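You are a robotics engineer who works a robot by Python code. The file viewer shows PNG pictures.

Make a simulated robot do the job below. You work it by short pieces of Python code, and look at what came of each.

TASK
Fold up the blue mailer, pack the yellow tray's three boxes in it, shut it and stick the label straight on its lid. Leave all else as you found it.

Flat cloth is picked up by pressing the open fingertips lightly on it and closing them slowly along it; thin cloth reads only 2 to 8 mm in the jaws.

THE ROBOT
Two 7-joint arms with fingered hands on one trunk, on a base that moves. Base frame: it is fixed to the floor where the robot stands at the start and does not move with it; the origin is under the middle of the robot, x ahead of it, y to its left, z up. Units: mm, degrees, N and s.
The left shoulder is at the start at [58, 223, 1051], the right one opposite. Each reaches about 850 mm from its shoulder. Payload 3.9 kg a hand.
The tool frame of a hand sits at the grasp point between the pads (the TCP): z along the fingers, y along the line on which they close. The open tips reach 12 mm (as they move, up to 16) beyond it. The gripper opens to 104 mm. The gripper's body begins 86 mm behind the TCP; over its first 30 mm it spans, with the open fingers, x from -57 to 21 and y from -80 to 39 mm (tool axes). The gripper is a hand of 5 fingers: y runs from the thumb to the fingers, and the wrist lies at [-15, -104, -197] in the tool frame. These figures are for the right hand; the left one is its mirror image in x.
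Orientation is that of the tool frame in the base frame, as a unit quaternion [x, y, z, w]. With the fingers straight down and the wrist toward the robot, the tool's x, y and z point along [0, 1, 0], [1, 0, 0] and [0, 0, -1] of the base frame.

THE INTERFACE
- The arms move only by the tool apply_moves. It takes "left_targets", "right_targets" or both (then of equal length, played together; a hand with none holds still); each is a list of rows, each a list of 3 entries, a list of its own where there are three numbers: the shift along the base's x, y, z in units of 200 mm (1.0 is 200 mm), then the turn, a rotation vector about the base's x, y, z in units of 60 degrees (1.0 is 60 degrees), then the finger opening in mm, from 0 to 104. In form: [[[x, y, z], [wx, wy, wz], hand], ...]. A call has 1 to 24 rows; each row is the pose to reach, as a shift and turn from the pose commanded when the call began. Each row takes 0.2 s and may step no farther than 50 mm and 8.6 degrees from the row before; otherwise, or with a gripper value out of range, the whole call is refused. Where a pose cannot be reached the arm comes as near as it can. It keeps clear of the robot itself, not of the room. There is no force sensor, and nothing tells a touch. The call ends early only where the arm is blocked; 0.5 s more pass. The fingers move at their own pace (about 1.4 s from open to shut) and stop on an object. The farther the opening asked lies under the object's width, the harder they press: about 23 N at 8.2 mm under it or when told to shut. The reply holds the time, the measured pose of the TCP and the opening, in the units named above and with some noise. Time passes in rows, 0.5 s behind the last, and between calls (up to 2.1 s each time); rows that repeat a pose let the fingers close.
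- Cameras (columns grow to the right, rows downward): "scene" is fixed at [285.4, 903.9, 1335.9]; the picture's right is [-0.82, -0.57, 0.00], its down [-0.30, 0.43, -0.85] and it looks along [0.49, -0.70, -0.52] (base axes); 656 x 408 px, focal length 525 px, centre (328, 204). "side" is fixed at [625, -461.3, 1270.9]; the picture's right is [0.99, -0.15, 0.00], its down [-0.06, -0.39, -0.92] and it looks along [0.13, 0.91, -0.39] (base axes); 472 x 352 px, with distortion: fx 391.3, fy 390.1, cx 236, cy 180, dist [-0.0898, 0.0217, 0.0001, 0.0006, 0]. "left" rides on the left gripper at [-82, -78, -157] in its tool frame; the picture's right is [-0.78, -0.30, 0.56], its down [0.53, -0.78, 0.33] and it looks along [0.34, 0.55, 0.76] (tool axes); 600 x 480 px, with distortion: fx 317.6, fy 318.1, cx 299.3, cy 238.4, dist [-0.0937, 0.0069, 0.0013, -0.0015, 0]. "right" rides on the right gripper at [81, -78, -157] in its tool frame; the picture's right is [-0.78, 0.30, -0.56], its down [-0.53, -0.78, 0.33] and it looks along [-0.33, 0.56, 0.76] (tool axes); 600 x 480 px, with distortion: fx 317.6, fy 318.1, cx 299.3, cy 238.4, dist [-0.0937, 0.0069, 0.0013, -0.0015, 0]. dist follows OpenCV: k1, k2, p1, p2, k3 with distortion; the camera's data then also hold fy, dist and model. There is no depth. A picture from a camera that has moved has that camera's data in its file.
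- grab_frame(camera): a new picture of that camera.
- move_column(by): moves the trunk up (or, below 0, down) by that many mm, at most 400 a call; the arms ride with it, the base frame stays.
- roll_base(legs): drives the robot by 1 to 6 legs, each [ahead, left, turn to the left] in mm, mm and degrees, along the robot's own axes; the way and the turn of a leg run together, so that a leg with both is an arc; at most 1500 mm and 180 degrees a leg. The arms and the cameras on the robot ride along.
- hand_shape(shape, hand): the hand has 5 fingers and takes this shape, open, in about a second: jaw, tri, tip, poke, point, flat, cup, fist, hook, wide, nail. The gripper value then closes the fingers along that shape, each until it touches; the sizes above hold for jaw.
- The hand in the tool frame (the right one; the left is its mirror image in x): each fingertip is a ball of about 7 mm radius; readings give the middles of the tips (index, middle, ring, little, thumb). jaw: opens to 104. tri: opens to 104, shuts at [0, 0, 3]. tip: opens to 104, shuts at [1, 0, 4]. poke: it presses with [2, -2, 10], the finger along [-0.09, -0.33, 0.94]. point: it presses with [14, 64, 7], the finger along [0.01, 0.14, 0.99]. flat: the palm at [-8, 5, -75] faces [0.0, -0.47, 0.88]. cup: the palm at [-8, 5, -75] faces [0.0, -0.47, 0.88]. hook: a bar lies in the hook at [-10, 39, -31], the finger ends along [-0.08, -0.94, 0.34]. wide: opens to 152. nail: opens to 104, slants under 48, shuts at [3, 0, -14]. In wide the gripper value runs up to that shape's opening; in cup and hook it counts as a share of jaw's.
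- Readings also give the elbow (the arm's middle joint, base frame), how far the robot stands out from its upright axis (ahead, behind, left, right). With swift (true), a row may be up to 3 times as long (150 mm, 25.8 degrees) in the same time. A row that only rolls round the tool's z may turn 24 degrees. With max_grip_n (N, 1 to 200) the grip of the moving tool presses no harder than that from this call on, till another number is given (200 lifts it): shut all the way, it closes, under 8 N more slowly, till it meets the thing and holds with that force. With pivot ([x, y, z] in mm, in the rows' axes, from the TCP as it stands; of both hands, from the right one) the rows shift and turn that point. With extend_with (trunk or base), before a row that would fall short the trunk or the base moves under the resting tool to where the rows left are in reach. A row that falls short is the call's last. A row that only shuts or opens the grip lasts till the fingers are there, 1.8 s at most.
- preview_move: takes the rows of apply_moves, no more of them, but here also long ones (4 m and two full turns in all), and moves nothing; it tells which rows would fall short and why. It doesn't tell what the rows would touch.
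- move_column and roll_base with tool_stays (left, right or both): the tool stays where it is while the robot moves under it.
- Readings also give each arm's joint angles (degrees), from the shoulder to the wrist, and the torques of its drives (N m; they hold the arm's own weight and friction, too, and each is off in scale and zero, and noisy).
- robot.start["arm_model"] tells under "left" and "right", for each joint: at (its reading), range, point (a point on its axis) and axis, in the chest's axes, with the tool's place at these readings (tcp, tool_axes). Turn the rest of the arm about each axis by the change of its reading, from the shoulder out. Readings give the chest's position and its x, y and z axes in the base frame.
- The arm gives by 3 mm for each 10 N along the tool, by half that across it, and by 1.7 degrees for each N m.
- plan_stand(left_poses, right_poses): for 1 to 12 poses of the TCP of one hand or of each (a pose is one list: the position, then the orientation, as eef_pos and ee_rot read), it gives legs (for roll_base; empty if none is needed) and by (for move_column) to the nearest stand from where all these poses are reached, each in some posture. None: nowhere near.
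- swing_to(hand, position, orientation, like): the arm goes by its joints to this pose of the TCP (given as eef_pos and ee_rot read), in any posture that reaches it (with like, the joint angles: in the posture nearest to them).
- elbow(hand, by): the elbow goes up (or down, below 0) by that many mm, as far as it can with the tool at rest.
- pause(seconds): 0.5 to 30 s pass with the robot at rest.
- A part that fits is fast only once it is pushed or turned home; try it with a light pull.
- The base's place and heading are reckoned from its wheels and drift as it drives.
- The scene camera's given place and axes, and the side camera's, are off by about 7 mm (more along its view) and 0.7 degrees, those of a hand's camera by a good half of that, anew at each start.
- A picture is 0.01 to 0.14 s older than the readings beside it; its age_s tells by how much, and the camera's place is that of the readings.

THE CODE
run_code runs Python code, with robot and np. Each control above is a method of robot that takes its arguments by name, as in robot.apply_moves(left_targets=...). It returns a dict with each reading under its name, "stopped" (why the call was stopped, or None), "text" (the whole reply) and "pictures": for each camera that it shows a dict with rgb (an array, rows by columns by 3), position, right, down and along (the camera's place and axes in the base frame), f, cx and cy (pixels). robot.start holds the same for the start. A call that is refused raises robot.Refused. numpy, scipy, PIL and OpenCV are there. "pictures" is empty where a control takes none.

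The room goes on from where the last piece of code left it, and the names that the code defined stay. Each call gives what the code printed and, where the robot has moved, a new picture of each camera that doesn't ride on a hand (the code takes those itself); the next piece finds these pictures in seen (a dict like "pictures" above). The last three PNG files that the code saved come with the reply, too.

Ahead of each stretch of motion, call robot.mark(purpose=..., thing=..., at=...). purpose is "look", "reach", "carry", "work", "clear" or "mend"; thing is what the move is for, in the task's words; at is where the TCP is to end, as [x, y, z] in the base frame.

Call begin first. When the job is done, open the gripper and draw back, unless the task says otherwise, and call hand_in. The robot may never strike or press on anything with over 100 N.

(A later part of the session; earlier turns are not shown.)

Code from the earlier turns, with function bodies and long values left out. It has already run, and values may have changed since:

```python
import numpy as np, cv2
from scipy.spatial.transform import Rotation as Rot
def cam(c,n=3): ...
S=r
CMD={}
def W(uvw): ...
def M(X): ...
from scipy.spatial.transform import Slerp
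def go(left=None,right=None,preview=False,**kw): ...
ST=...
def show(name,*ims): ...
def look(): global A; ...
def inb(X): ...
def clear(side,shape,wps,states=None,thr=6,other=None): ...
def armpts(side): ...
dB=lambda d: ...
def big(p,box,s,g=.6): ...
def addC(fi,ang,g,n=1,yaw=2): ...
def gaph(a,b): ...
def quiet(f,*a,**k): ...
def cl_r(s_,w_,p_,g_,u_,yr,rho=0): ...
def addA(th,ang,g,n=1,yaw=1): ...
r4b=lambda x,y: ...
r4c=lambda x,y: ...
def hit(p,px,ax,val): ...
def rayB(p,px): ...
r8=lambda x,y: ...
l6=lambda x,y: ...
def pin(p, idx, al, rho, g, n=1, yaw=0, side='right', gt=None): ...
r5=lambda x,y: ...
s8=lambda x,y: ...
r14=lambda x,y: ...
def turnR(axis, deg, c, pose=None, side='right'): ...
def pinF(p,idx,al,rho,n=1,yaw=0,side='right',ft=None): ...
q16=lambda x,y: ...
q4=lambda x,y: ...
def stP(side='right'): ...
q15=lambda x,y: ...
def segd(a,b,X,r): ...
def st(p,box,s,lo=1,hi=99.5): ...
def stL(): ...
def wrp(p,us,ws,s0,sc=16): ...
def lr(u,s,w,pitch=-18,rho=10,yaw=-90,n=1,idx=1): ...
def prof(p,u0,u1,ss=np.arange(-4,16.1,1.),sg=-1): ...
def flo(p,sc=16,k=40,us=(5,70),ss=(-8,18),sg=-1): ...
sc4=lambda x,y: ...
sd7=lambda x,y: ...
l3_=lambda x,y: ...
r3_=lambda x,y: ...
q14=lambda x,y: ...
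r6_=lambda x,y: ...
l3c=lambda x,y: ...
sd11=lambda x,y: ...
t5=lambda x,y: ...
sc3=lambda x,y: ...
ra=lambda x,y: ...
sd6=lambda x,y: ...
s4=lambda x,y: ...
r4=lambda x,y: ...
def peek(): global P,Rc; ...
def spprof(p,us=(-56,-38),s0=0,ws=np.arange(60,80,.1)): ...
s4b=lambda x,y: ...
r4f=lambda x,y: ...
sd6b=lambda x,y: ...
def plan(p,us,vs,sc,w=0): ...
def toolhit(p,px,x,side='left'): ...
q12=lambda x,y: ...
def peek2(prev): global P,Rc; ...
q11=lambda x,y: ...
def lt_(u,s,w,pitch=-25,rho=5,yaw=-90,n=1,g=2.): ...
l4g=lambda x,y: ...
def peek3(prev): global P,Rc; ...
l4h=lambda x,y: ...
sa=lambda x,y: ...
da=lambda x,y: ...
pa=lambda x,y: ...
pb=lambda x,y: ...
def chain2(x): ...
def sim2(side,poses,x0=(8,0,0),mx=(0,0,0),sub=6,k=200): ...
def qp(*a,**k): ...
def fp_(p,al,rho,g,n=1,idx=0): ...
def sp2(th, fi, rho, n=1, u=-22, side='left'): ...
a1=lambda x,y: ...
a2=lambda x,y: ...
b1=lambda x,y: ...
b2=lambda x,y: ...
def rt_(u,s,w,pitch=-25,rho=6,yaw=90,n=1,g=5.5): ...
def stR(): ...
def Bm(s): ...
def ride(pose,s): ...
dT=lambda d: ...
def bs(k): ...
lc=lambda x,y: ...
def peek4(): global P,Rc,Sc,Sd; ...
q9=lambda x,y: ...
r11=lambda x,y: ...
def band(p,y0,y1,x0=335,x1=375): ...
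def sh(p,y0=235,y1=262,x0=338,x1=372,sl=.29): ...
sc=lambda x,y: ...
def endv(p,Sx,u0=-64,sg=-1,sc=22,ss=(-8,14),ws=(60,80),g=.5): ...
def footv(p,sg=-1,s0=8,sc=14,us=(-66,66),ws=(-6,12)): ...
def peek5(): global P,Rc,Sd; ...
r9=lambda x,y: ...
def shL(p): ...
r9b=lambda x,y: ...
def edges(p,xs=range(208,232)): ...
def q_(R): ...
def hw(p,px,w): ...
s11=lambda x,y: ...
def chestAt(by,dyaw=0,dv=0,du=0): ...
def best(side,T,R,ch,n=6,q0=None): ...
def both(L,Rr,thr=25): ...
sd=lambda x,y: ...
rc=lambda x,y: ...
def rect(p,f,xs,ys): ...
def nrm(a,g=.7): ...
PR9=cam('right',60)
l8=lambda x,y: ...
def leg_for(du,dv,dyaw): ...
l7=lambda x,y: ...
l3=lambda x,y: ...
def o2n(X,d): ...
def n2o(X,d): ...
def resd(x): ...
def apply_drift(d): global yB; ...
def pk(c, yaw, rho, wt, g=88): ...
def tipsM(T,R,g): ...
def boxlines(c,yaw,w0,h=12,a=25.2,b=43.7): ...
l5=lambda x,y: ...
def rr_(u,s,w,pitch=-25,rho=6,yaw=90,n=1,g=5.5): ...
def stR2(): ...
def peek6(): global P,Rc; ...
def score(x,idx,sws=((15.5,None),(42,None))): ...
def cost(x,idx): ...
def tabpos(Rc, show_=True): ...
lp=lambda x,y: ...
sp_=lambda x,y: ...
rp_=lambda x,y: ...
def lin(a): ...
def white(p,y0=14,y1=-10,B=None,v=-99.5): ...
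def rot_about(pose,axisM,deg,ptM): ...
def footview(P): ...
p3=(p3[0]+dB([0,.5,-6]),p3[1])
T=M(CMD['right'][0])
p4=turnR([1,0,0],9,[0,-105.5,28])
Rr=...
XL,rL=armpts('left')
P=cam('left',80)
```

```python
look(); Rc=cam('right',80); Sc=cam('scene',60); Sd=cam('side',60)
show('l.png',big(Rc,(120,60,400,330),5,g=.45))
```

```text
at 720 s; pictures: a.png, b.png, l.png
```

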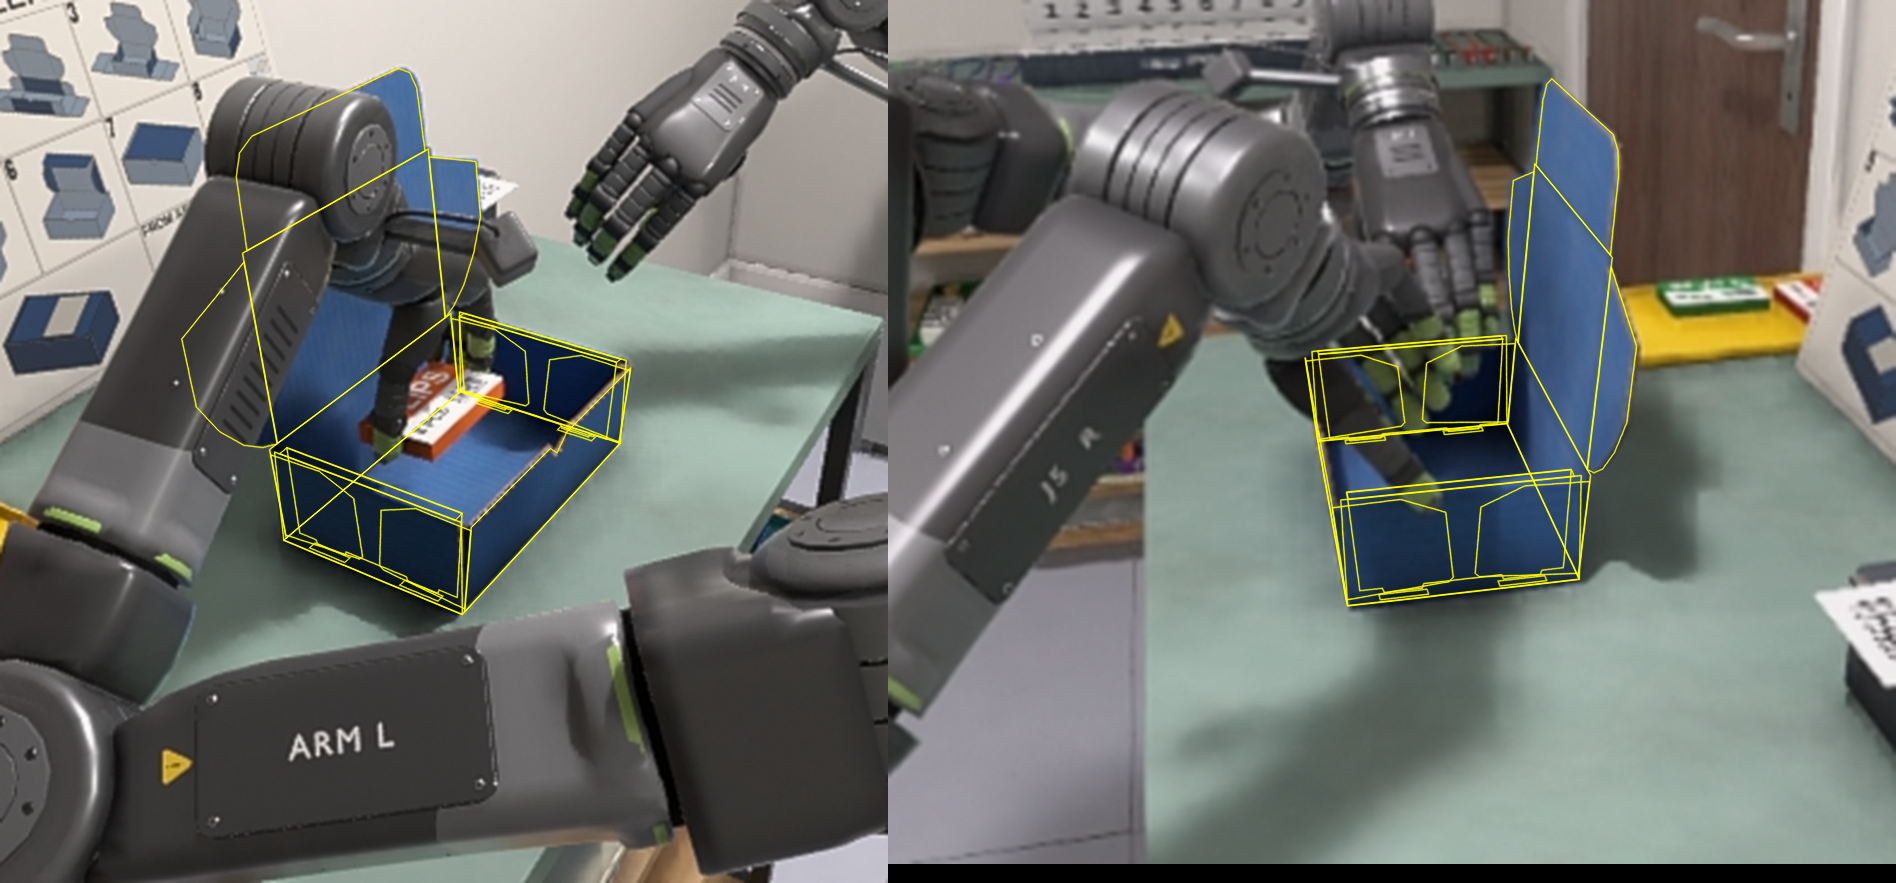

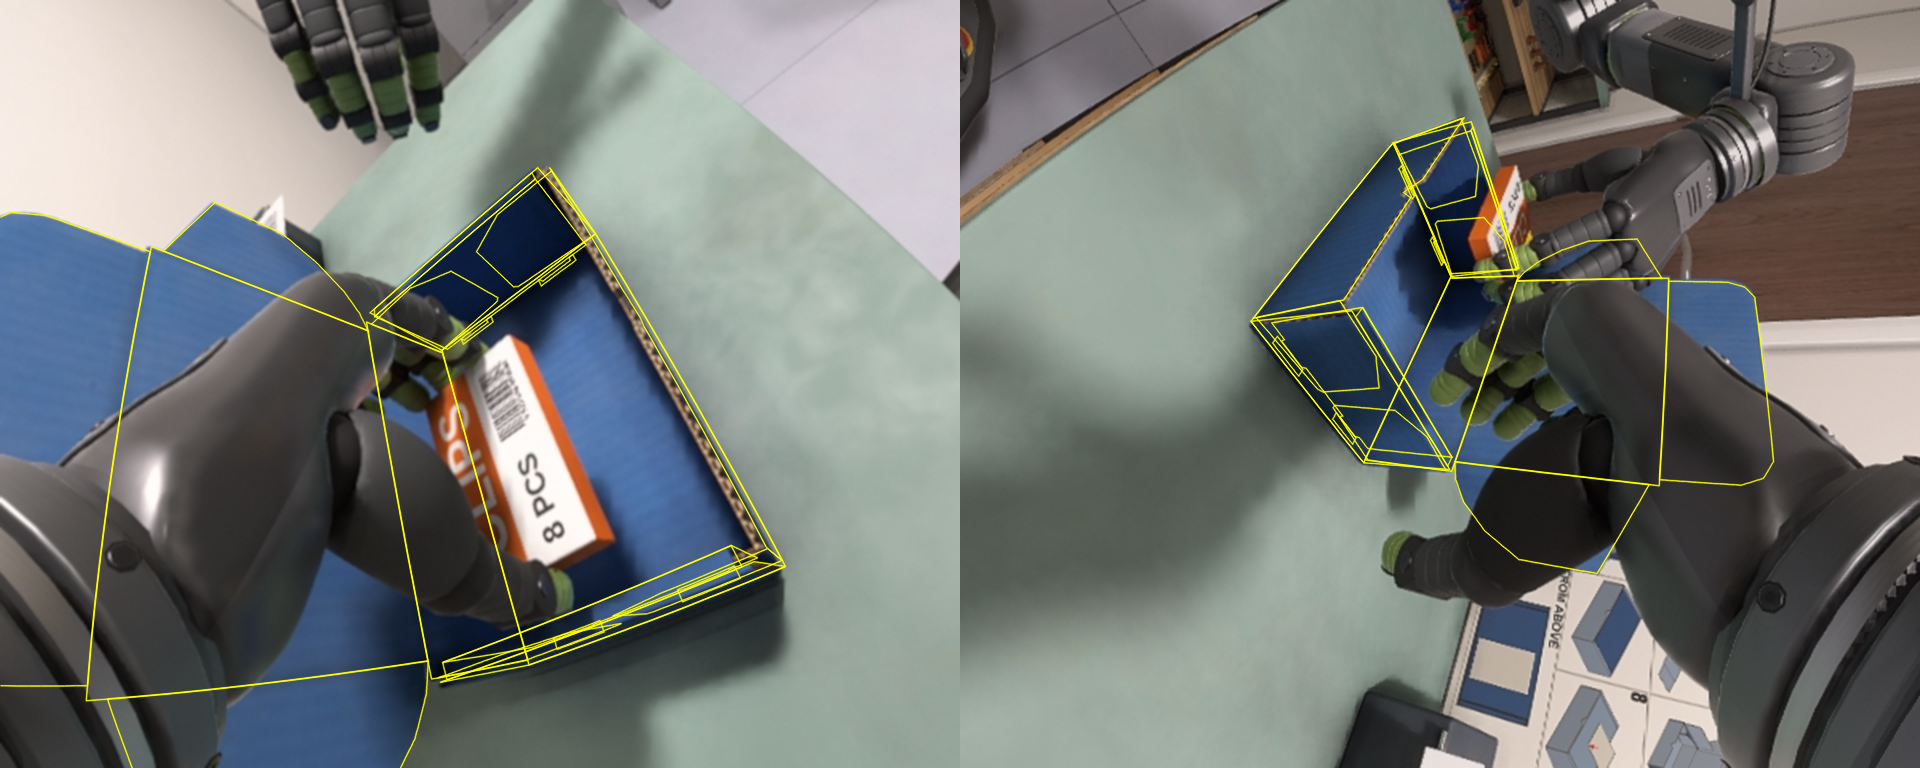

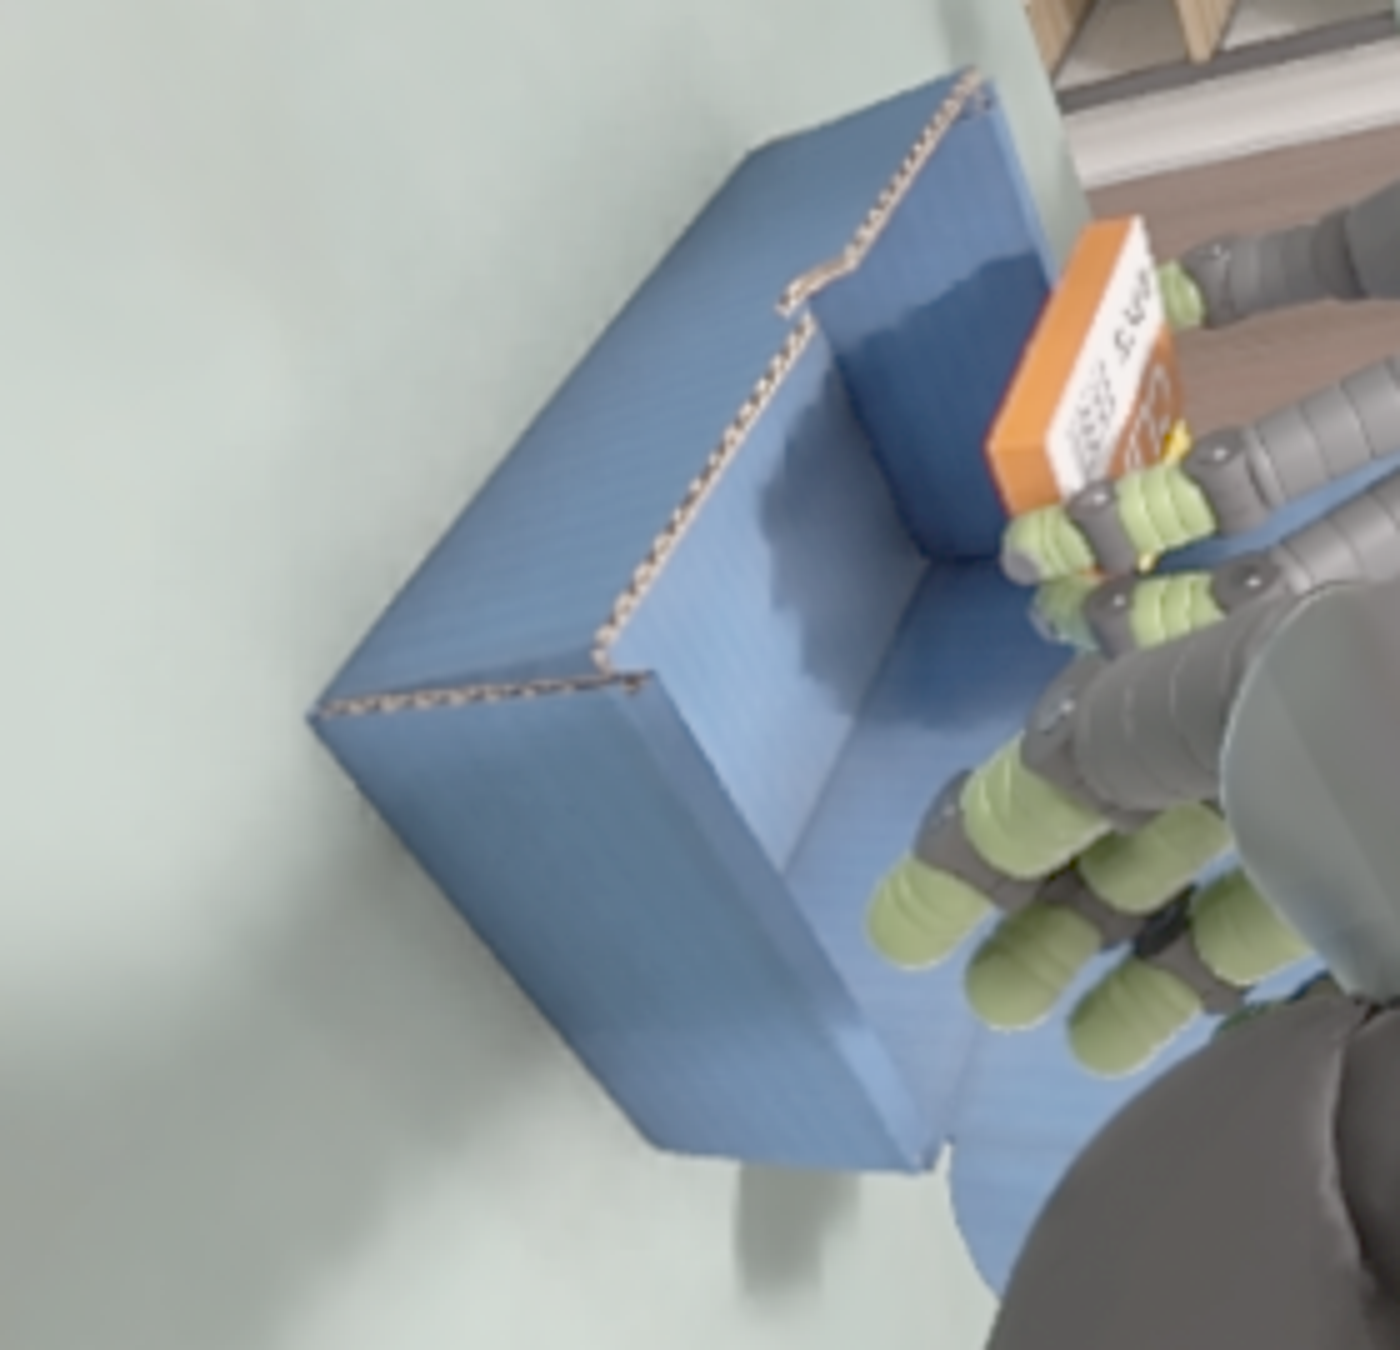

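```python
print(inb(M(Rc['position'])),inb(M(P['position'])),inb(M(Sc['position'])))
xs=np.arange(-75,70,1/6.5); ys=np.arange(86,-12,-1/6.5)
aL=rect(Rc,lambda x,y:np.c_[x,np.full_like(x,99.5),y],xs,ys); aR=rect(P,lambda x,y:np.c_[x,np.full_like(x,-99.5),y],xs,ys); aS=rect(Sc,lambda x,y:np.c_[x,np.full_like(x,-99.5),y],xs,ys)
show('a.png',np.vstack([np.hstack([nrm(aL,.5),nrm(aR,.4)]),np.hstack([nrm(rect(PR9,lambda x,y:np.c_[x+5.4,np.full_like(x,97.5),y],xs,ys),.5),nrm(aS,.4)])]))
def prof(a,u0,u1,w0,w1,ch=2):
    i=(xs>u0)&(xs<u1); j=(ys>w0)&(ys<w1); return a[j][:,i,ch].mean(1)[::3].round().astype(int).tolist()
for nm,a in(('L',aL),('R',aR)):
    print(nm,'top B',prof(a,-50,-20,64,80)); print(nm,'top R',prof(a,-50,-20,64,80,0))
print(ys[(ys>64)&(ys<80)][::3].round(1).tolist())
print('L tab',prof(aL,28,42,-6,8,0),prof(aL,28,42,-6,8)); print('L mid',prof(aL,0,18,-6,8,0),prof(aL,0,18,-6,8))
```

```text
[[-188.16 -262.14  218.44]] [[-95.69 124.05 247.93]] [[-374.23  588.1   508.28]]
L top B [72, 75, 77, 80, 82, 84, 86, 87, 88, 90, 91, 91, 93, 94, 97, 101, 105, 109, 112, 113, 113, 114, 116, 117, 116, 111, 103, 95, 89, 84, 83, 82, 83, 84, 85]
L top R [119, 119, 119, 118, 118, 117, 116, 114, 113, 111, 110, 108, 106, 104, 103, 101, 99, 96, 91, 83, 75, 69, 65, 62, 59, 54, 47, 40, 35, 32, 32, 32, 33, 34, 34]
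R top B [125, 124, 124, 125, 126, 127, 126, 123, 117, 108, 100, 95, 92, 92, 92, 92, 89, 85, 79, 72, 65, 60, 57, 55, 55, 56, 57, 58, 58, 59, 59, 60, 60, 60, 60]
R top R [123, 123, 122, 122, 121, 119, 115, 107, 94, 80, 65, 54, 47, 44, 42, 41, 39, 35, 30, 24, 19, 15, 12, 11, 11, 12, 12, 12, 12, 12, 12, 12, 12, 12, 12]
[80.0, 79.5, 79.1, 78.6, 78.2, 77.7, 77.2, 76.8, 76.3, 75.8, 75.4, 74.9, 74.5, 74.0, 73.5, 73.1, 72.6, 72.2, 71.7, 71.2, 70.8, 70.3, 69.8, 69.4, 68.9, 68.5, 68.0, 67.5, 67.1, 66.6, 66.2, 65.7, 65.2, 64.8, 64.3]
L tab [4, 4, 4, 4, 4, 4, 4, 4, 4, 4, 3, 3, 3, 3, 3, 3, 4, 5, 6, 7, 8, 8, 9, 9, 9, 9, 9, 9, 10, 10, 10] [26, 25, 25, 24, 24, 23, 23, 22, 21, 20, 19, 18, 17, 17, 17, 17, 18, 19, 20, 21, 23, 24, 24, 25, 25, 26, 26, 27, 27, 28, 28]
L mid [6, 5, 5, 5, 5, 5, 5, 5, 5, 4, 4, 3, 3, 2, 2, 3, 3, 4, 5, 6, 7, 8, 8, 9, 9, 9, 10, 10, 10, 11, 11] [32, 32, 31, 31, 30, 29, 28, 27, 26, 25, 24, 22, 21, 19, 19, 18, 18, 18, 19, 20, 21, 22, 23, 24, 25, 26, 27, 28, 29, 30, 31]
at 720 s; pictures: a.png
```

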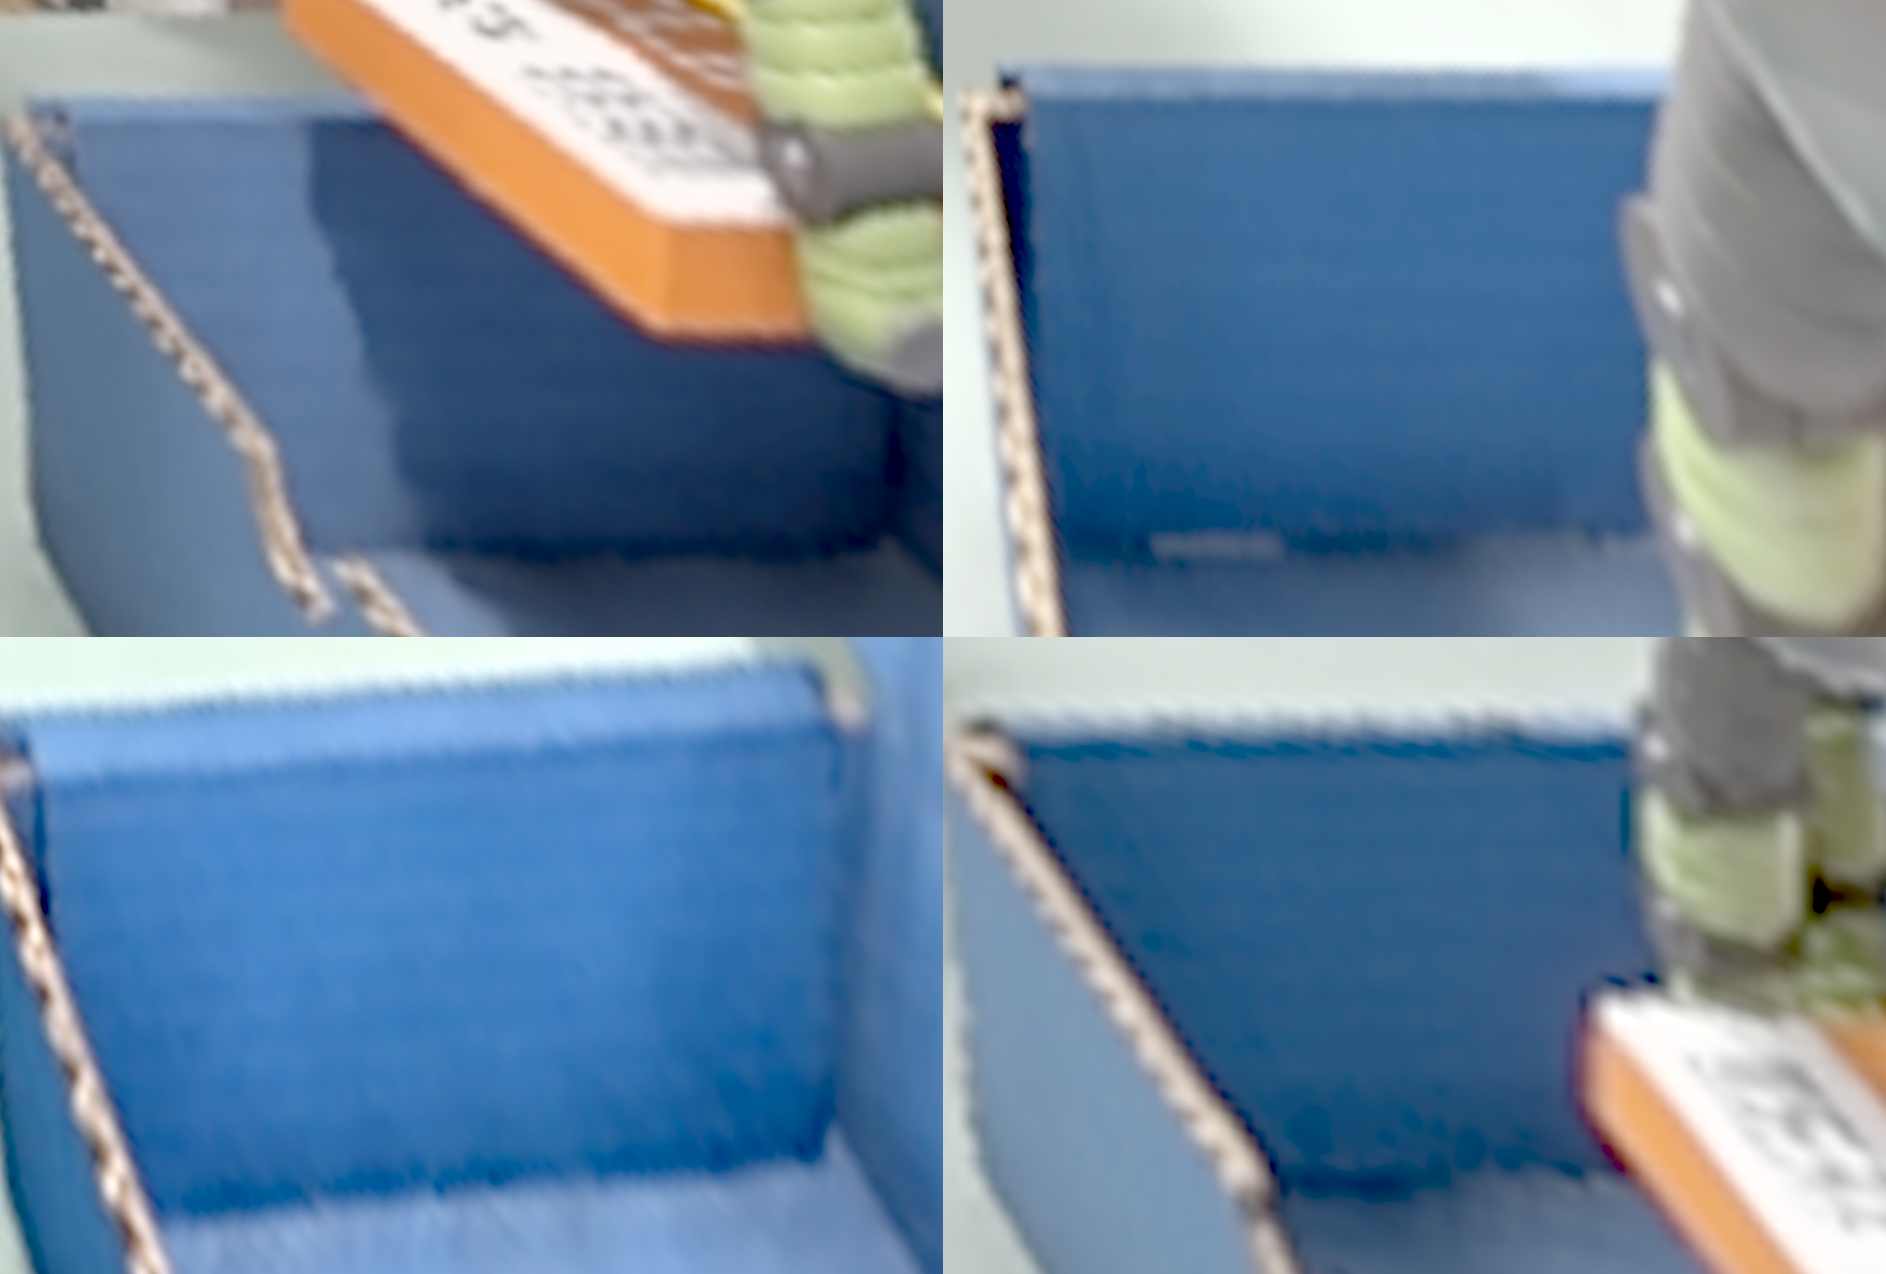

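```python
e=rr_(3,3.2,86,g=0.)
Rm=Slerp([0,1],Rot.from_matrix([CMD['right'][1],e[1]]))
Rr=[(e[0]+dB([-14,-24,32]),Rm(.7).as_matrix(),0.,4),(e[0]+dB([-2,-4,12]),e[1],0.,3),e[:3]+(2,)]
XL,rL=armpts('left'); clear('right','jaw',Rr+[(e[0]+[0,0,-9],None,None,1)],None,thr=16,other=(XL,rL))
robot.mark(purpose='reach',thing='blue mailer right side wall (its top, with the right thumb)',at=[float(x) for x in W(e[0])])
go(right=Rr,max_grip_n=200); tq_f=np.array(S['right_joint torques']); stR2(); peek6()
```

```text
[[-2.0, 20.9, 76.1], [14.9, 20.9, 77.8], [30.5, 23.5, 82.7], [44.4, 30.3, 94.6], [3.0, 3.2, 86.0]]
0 wp 0 {}
1 wp 0 {}
2 wp 0 {}
3 wp 0 {}
4 wp 1 {}
5 wp 1 {}
6 wp 1 {'spR': (11.0, 'i2'), 'inR': (11.5, 'i2'), 'hand': (11.5, 'm1')}
7 wp 2 {'outR': (12.9, 't2'), 'spR': (7.0, 'i2'), 'inR': (7.1, 'i2'), 'hand': (8.6, 'm1')}
8 wp 2 {'outR': (7.7, 't2'), 'spR': (4.8, 't2'), 'inR': (4.4, 'i2'), 'hand': (5.7, 'm1')}
9 wp 3 {'outR': (0.2, 't2'), 'spR': (-4.2, 't2'), 'inR': (-2.7, 't2'), 'hand': (4.2, 'palm'), 'earRB': (12.9, 'm2'), 'earRF': (15.4, 'i2')}
left tcp [21.59 46.61 94.21] err [ 0.64  0.06 -1.29] 0.1deg g 86.0 q [ 74.  56. -34. 122.  92. -87.  -5.] tq [12.56, 4.27, 6.05, -0.24, 0.16, 1.12, -0.18]
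   tips [[16.6, -3.4, 90.2], [34.1, -4.5, 91.7], [51.4, -2.8, 97.1], [63.8, 0.7, 111.4], [21.3, 94.1, 89.9]]
right tcp [ 27.08 -93.47  81.81] err [ 0.65  0.12 -1.44] 0.4deg g 0.0 q [105.   2. -73.  74.  92. -95. -43.] tq [16.95, 2.12, 6.18, 1.98, 0.09, 0.49, 0.19]
   tips [[21.9, -91.3, 75.3], [38.7, -90.8, 77.3], [54.3, -91.5, 83.3], [69.1, -84.5, 94.4], [26.9, -103.3, 83.3]]
  >> right joints allow a turn about the tool's z of: [140.0, -50.0]
R [[-1.5, 16.1, 76.3], [15.3, 17.2, 78.3], [30.9, 17.0, 84.3], [45.5, 24.5, 95.4], [4.0, 4.3, 84.3]] [[5.9, 4.3, 4.6], [-0.3, -9.5, 2.8]]
FR [0. 0. 0.]
white/wall 0.34 at w 2.25 ref 10.8
at 722 s; pictures: scene, side, a.png
```

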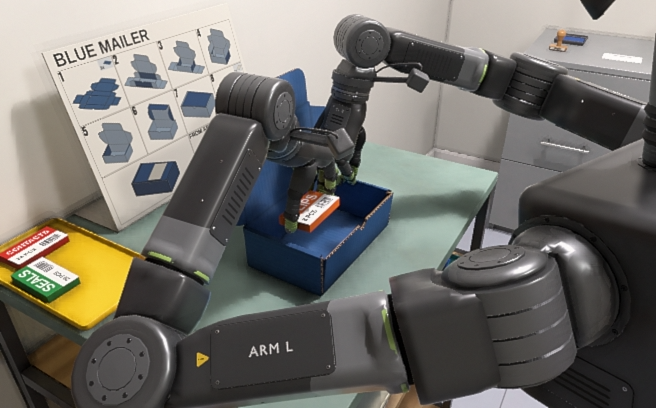

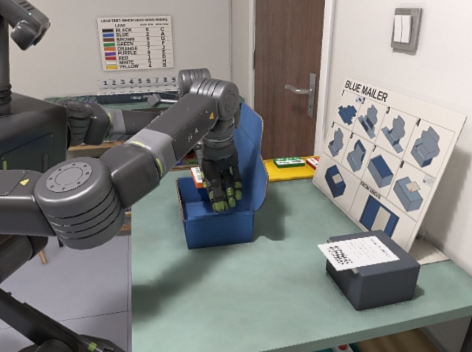

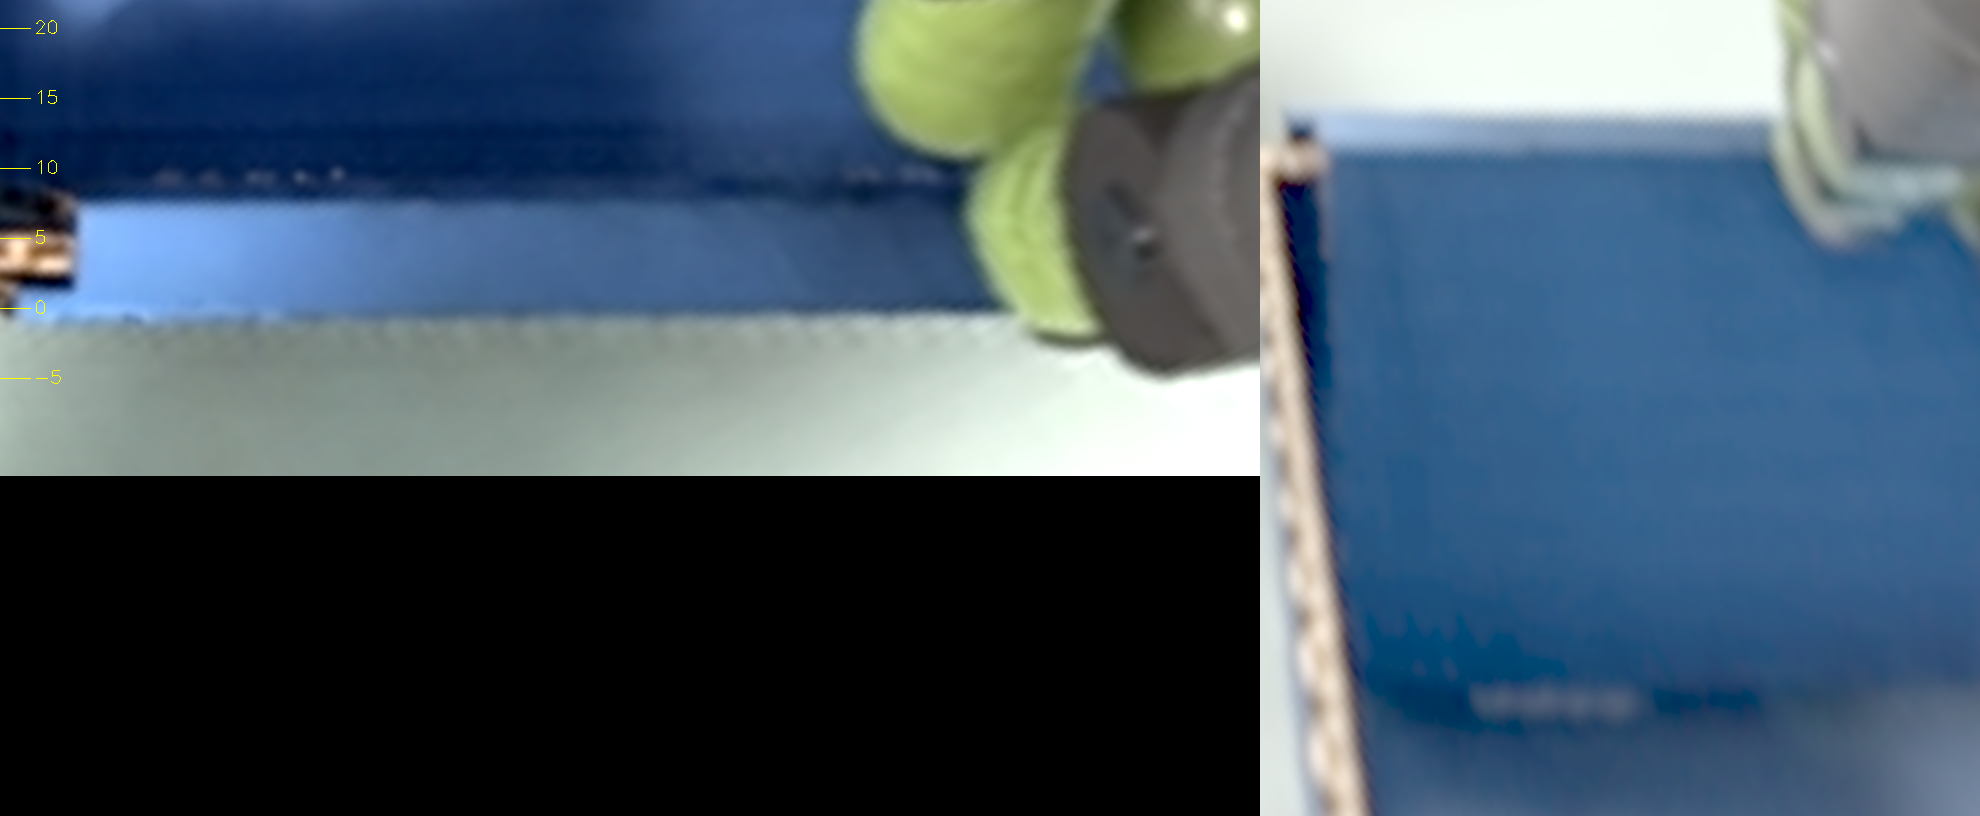

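```python
T=M(CMD['right'][0])
Rr=[(T+dB([0,0,-4]),None,None,1),(T+dB([0,.8,-9]),None,None,2),(T+dB([0,1.4,-18]),None,None,3)]
robot.mark(purpose='work',thing='blue mailer right side wall: press its top down',at=[float(x) for x in W(Rr[-1][0])])
go(left=[(M(CMD['left'][0])+[0,9,0],None,None,1)])
go(right=Rr); stR2(); peek6()
```

```text
left tcp [20.69 56.02 95.11] err [-0.26  0.47 -0.39] 0.2deg g 86.1 q [ 73.  58. -33. 122.  93. -86.  -6.] tq [12.04, 3.95, 6.22, -0.19, 0.15, 1.07, -0.24]
   tips [[15.7, 6.0, 91.2], [31.8, 4.9, 92.4], [48.8, 5.6, 97.4], [62.9, 10.1, 112.4], [20.4, 103.5, 90.7]]
right tcp [ 26.89 -93.45  82.01] err [ 0.45  0.14 -1.24] 0.3deg g 0.0 q [105.   2. -73.  74.  92. -95. -43.] tq [16.79, 1.99, 6.2, 1.77, 0.04, 0.37, 0.12]
   tips [[20.3, -94.1, 76.6], [37.8, -92.7, 78.8], [54.0, -91.5, 83.5], [68.8, -84.5, 94.7], [28.6, -92.6, 81.1]]
  >> left joints allow a turn about the tool's z of: [140.0, -160.0]
left tcp [22.   57.21 94.81] err [ 1.05  1.67 -0.69] 0.1deg g 86.1 q [ 73.  58. -33. 122.  93. -86.  -6.] tq [12.82, 3.83, 6.12, -0.25, 0.17, 1.05, -0.18]
   tips [[17.0, 7.2, 90.8], [34.1, 5.5, 91.7], [50.1, 6.8, 96.9], [64.2, 11.3, 112.0], [21.7, 104.7, 90.5]]
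right tcp [ 26.57 -92.42  64.31] err [ 0.09 -0.23 -0.94] 0.3deg g 0.0 q [103.   2. -74.  75.  90. -93. -42.] tq [16.99, 1.54, 6.17, 1.85, 0.11, 0.46, 0.13]
   tips [[21.0, -93.4, 61.2], [38.9, -90.5, 60.0], [53.7, -90.4, 65.8], [68.5, -83.4, 77.0], [29.5, -90.3, 63.5]]
  >> right joints allow a turn about the tool's z of: [140.0, -50.0]
R [[-2.2, 13.9, 62.2], [15.6, 17.5, 61.0], [30.4, 18.1, 66.8], [44.9, 25.6, 78.0], [6.2, 17.4, 64.5]] [[5.8, 0.0, 2.8], [-2.8, 2.5, 0.1]]
FR [ 0.  -0.5 -0. ]
white/wall 0.33 at w 2.0 ref 10.8
at 724 s; pictures: scene, side, a.png
```

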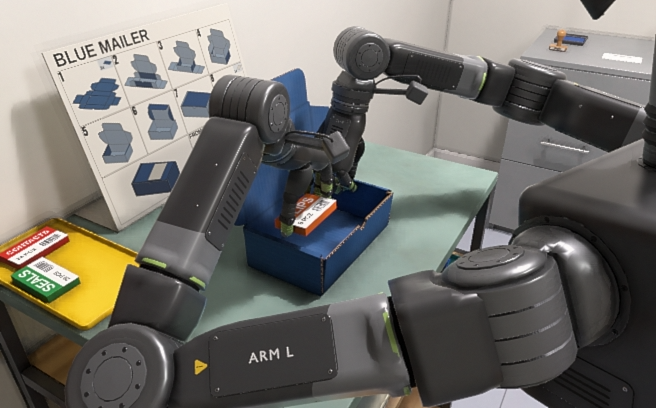

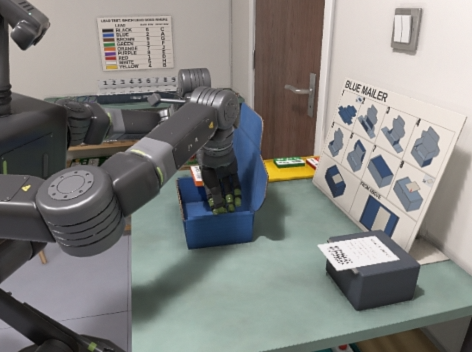

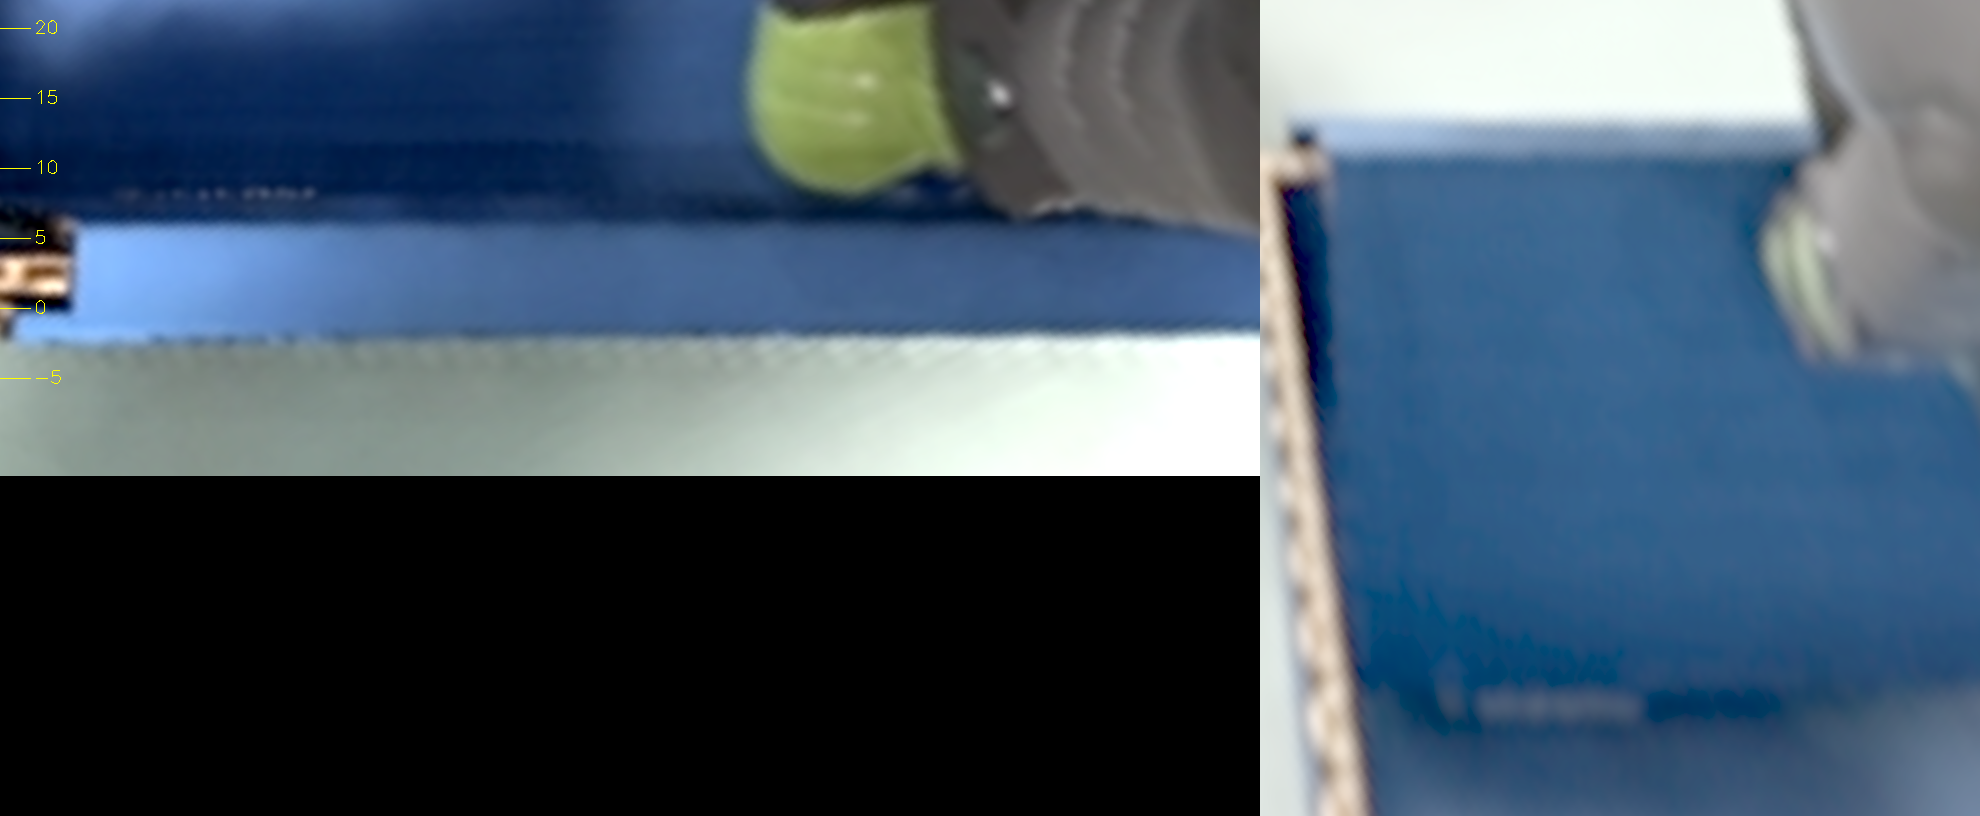

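```python
T=M(CMD['right'][0]); e=rr_(3,3.3,85,pitch=-17)
Rr=[(T+dB([0,1.5,20]),None,0.,2),(e[0]+[0,0,3],e[1],14.,2),(e[0],e[1],5.5,2),(None,None,5.5,1)]
robot.mark(purpose='mend',thing='blue mailer right side wall (its top, with the right thumb)',at=[float(x) for x in W(e[0])])
go(right=Rr); tq_f=np.array(S['right_joint torques']); stR2(); peek6()
```

```text
[[-2.3, 22.1, 77.6], [14.6, 22.1, 79.3], [30.2, 24.3, 84.5], [44.0, 29.6, 97.3], [3.0, 3.3, 85.0]]
left tcp [22.1  57.31 94.81] err [ 1.15  1.76 -0.69] 0.1deg g 86.0 q [ 73.  58. -33. 122.  93. -86.  -6.] tq [13.14, 3.57, 6.16, -0.59, 0.13, 1.02, -0.16]
   tips [[16.4, 6.0, 91.4], [34.2, 5.6, 91.7], [50.2, 6.9, 96.9], [64.3, 11.4, 112.0], [21.8, 104.8, 90.5]]
right tcp [ 26.7  -92.13  82.01] err [ 0.42  1.22 -1.74] 0.4deg g 5.0 q [102.   4. -69.  75.  94. -92. -44.] tq [17.31, 1.14, 6.01, 2.45, 0.17, 0.51, 0.08]
   tips [[22.1, -83.8, 74.5], [37.9, -84.6, 76.8], [54.3, -83.8, 81.2], [69.6, -78.6, 93.6], [26.3, -103.0, 82.1]]
  >> right joints allow a turn about the tool's z of: [160.0, -60.0]
R [[-1.5, 23.6, 75.5], [14.3, 23.4, 77.8], [30.7, 24.8, 82.2], [45.8, 30.5, 94.6], [3.3, 4.6, 83.1]] [[5.7, 9.8, 4.2], [0.0, -10.4, 3.1]]
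FR [0. 0. 0.]
white/wall 0.33 at w 1.75 ref 10.6
at 726 s; pictures: scene, side, a.png
```

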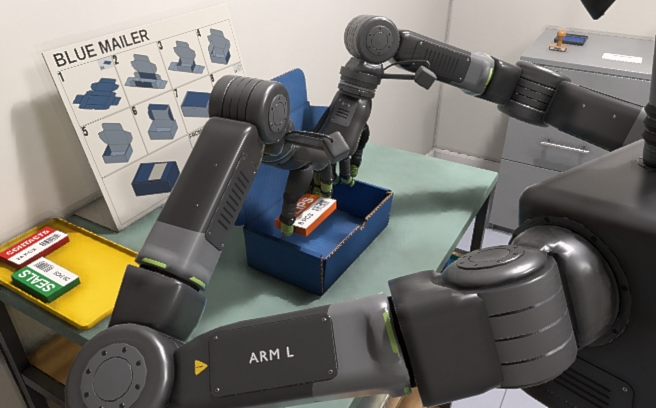

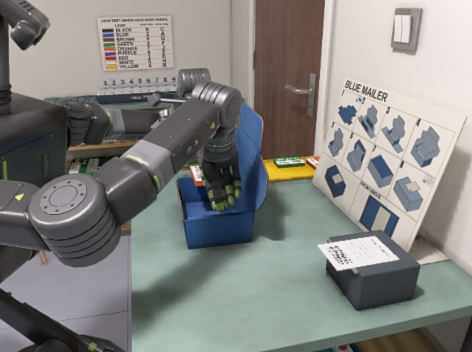

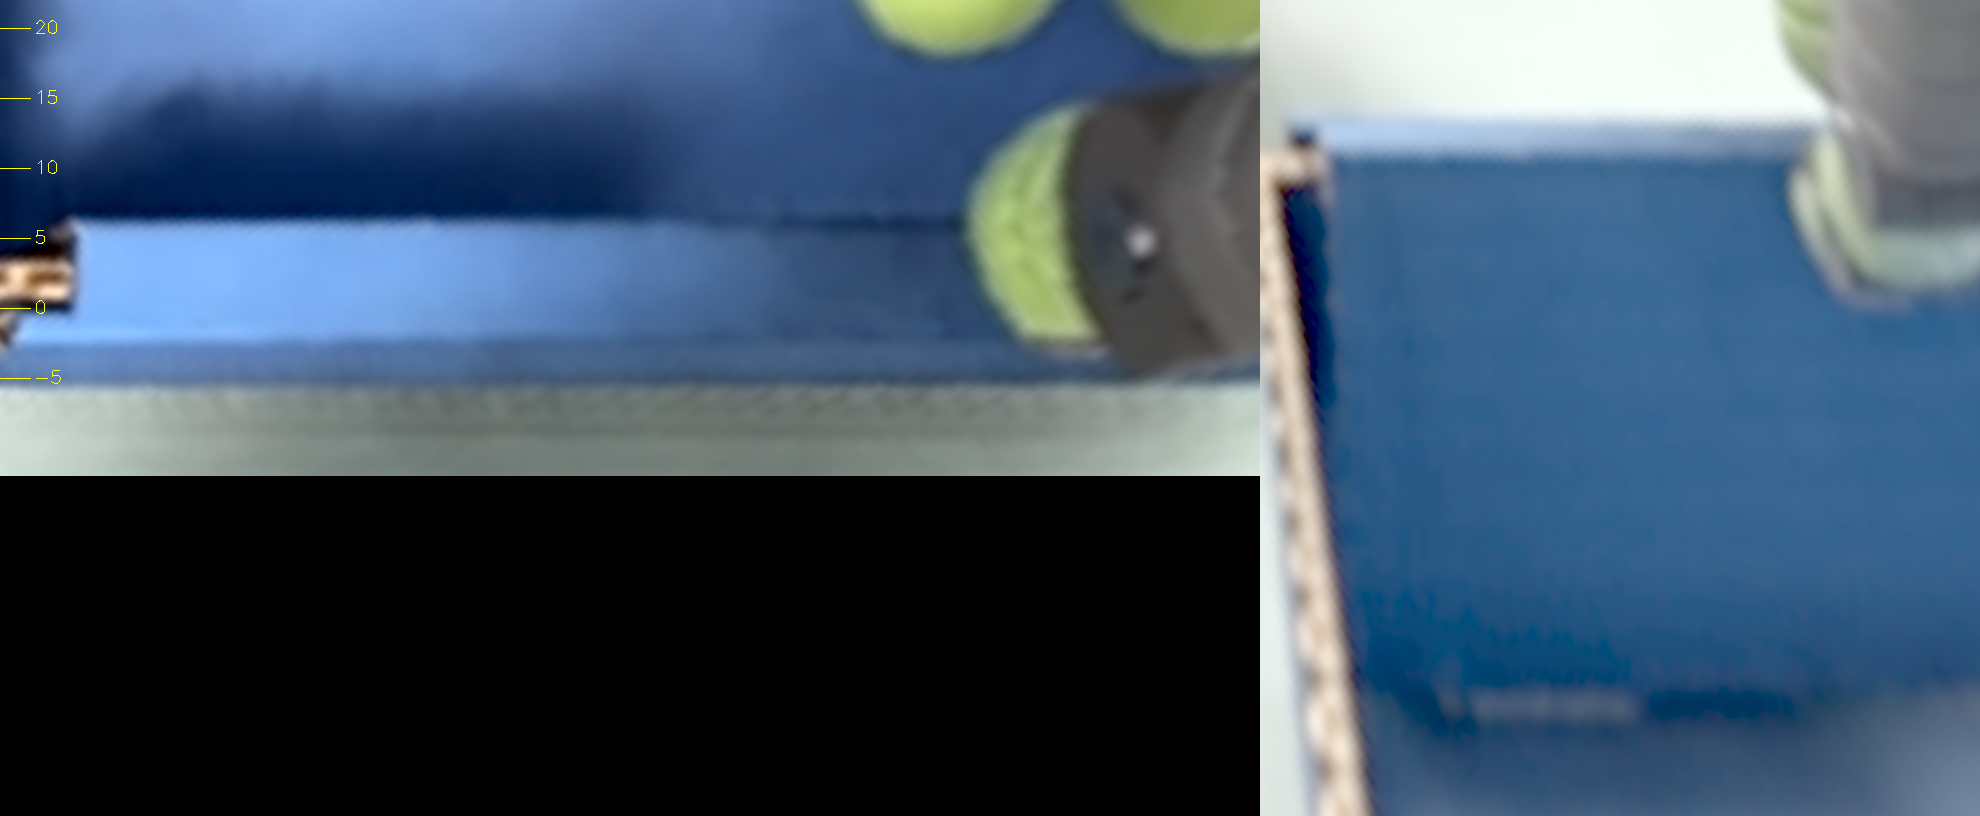

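```python
T=M(CMD['right'][0])
Rr=[(T+dB([0,0,-4]),None,None,1),(T+dB([0,.8,-11.5]),None,None,3)]
robot.mark(purpose='work',thing='blue mailer right side wall: press its top down',at=[float(x) for x in W(T+[0,0,-24])])
go(right=Rr); stR2(); peek6()
```

```text
left tcp [21.81 57.33 94.81] err [ 0.85  1.78 -0.69] 0.1deg g 86.0 q [ 73.  58. -33. 122.  93. -86.  -6.] tq [12.4, 3.22, 6.31, -0.65, 0.17, 1.04, -0.18]
   tips [[17.1, 6.9, 91.1], [33.9, 5.6, 91.7], [49.9, 6.9, 96.9], [64.0, 11.4, 112.0], [21.5, 104.8, 90.5]]
right tcp [ 25.89 -92.16  74.91] err [-0.42  0.39  2.66] 0.5deg g 6.7 q [101.   5. -69.  76.  93. -91. -44.] tq [14.42, 0.23, 4.12, 2.07, 0.12, 0.48, 0.11]
   tips [[21.3, -83.9, 67.4], [37.1, -84.6, 69.7], [53.5, -83.8, 74.1], [68.8, -78.6, 86.5], [26.7, -104.8, 76.0]]
  >> right joints allow a turn about the tool's z of: [150.0, -60.0]
R [[-2.3, 23.5, 68.4], [13.5, 23.3, 70.7], [29.9, 24.7, 75.1], [45.0, 30.4, 87.5], [3.8, 2.8, 77.0]] [[5.7, 9.8, 4.2], [-1.4, -12.3, 2.9]]
FR [-0.5 -1.3  6.6]
white/wall 0.09 at w 1.25 ref 9.9
at 727 s; pictures: scene, side, a.png
```

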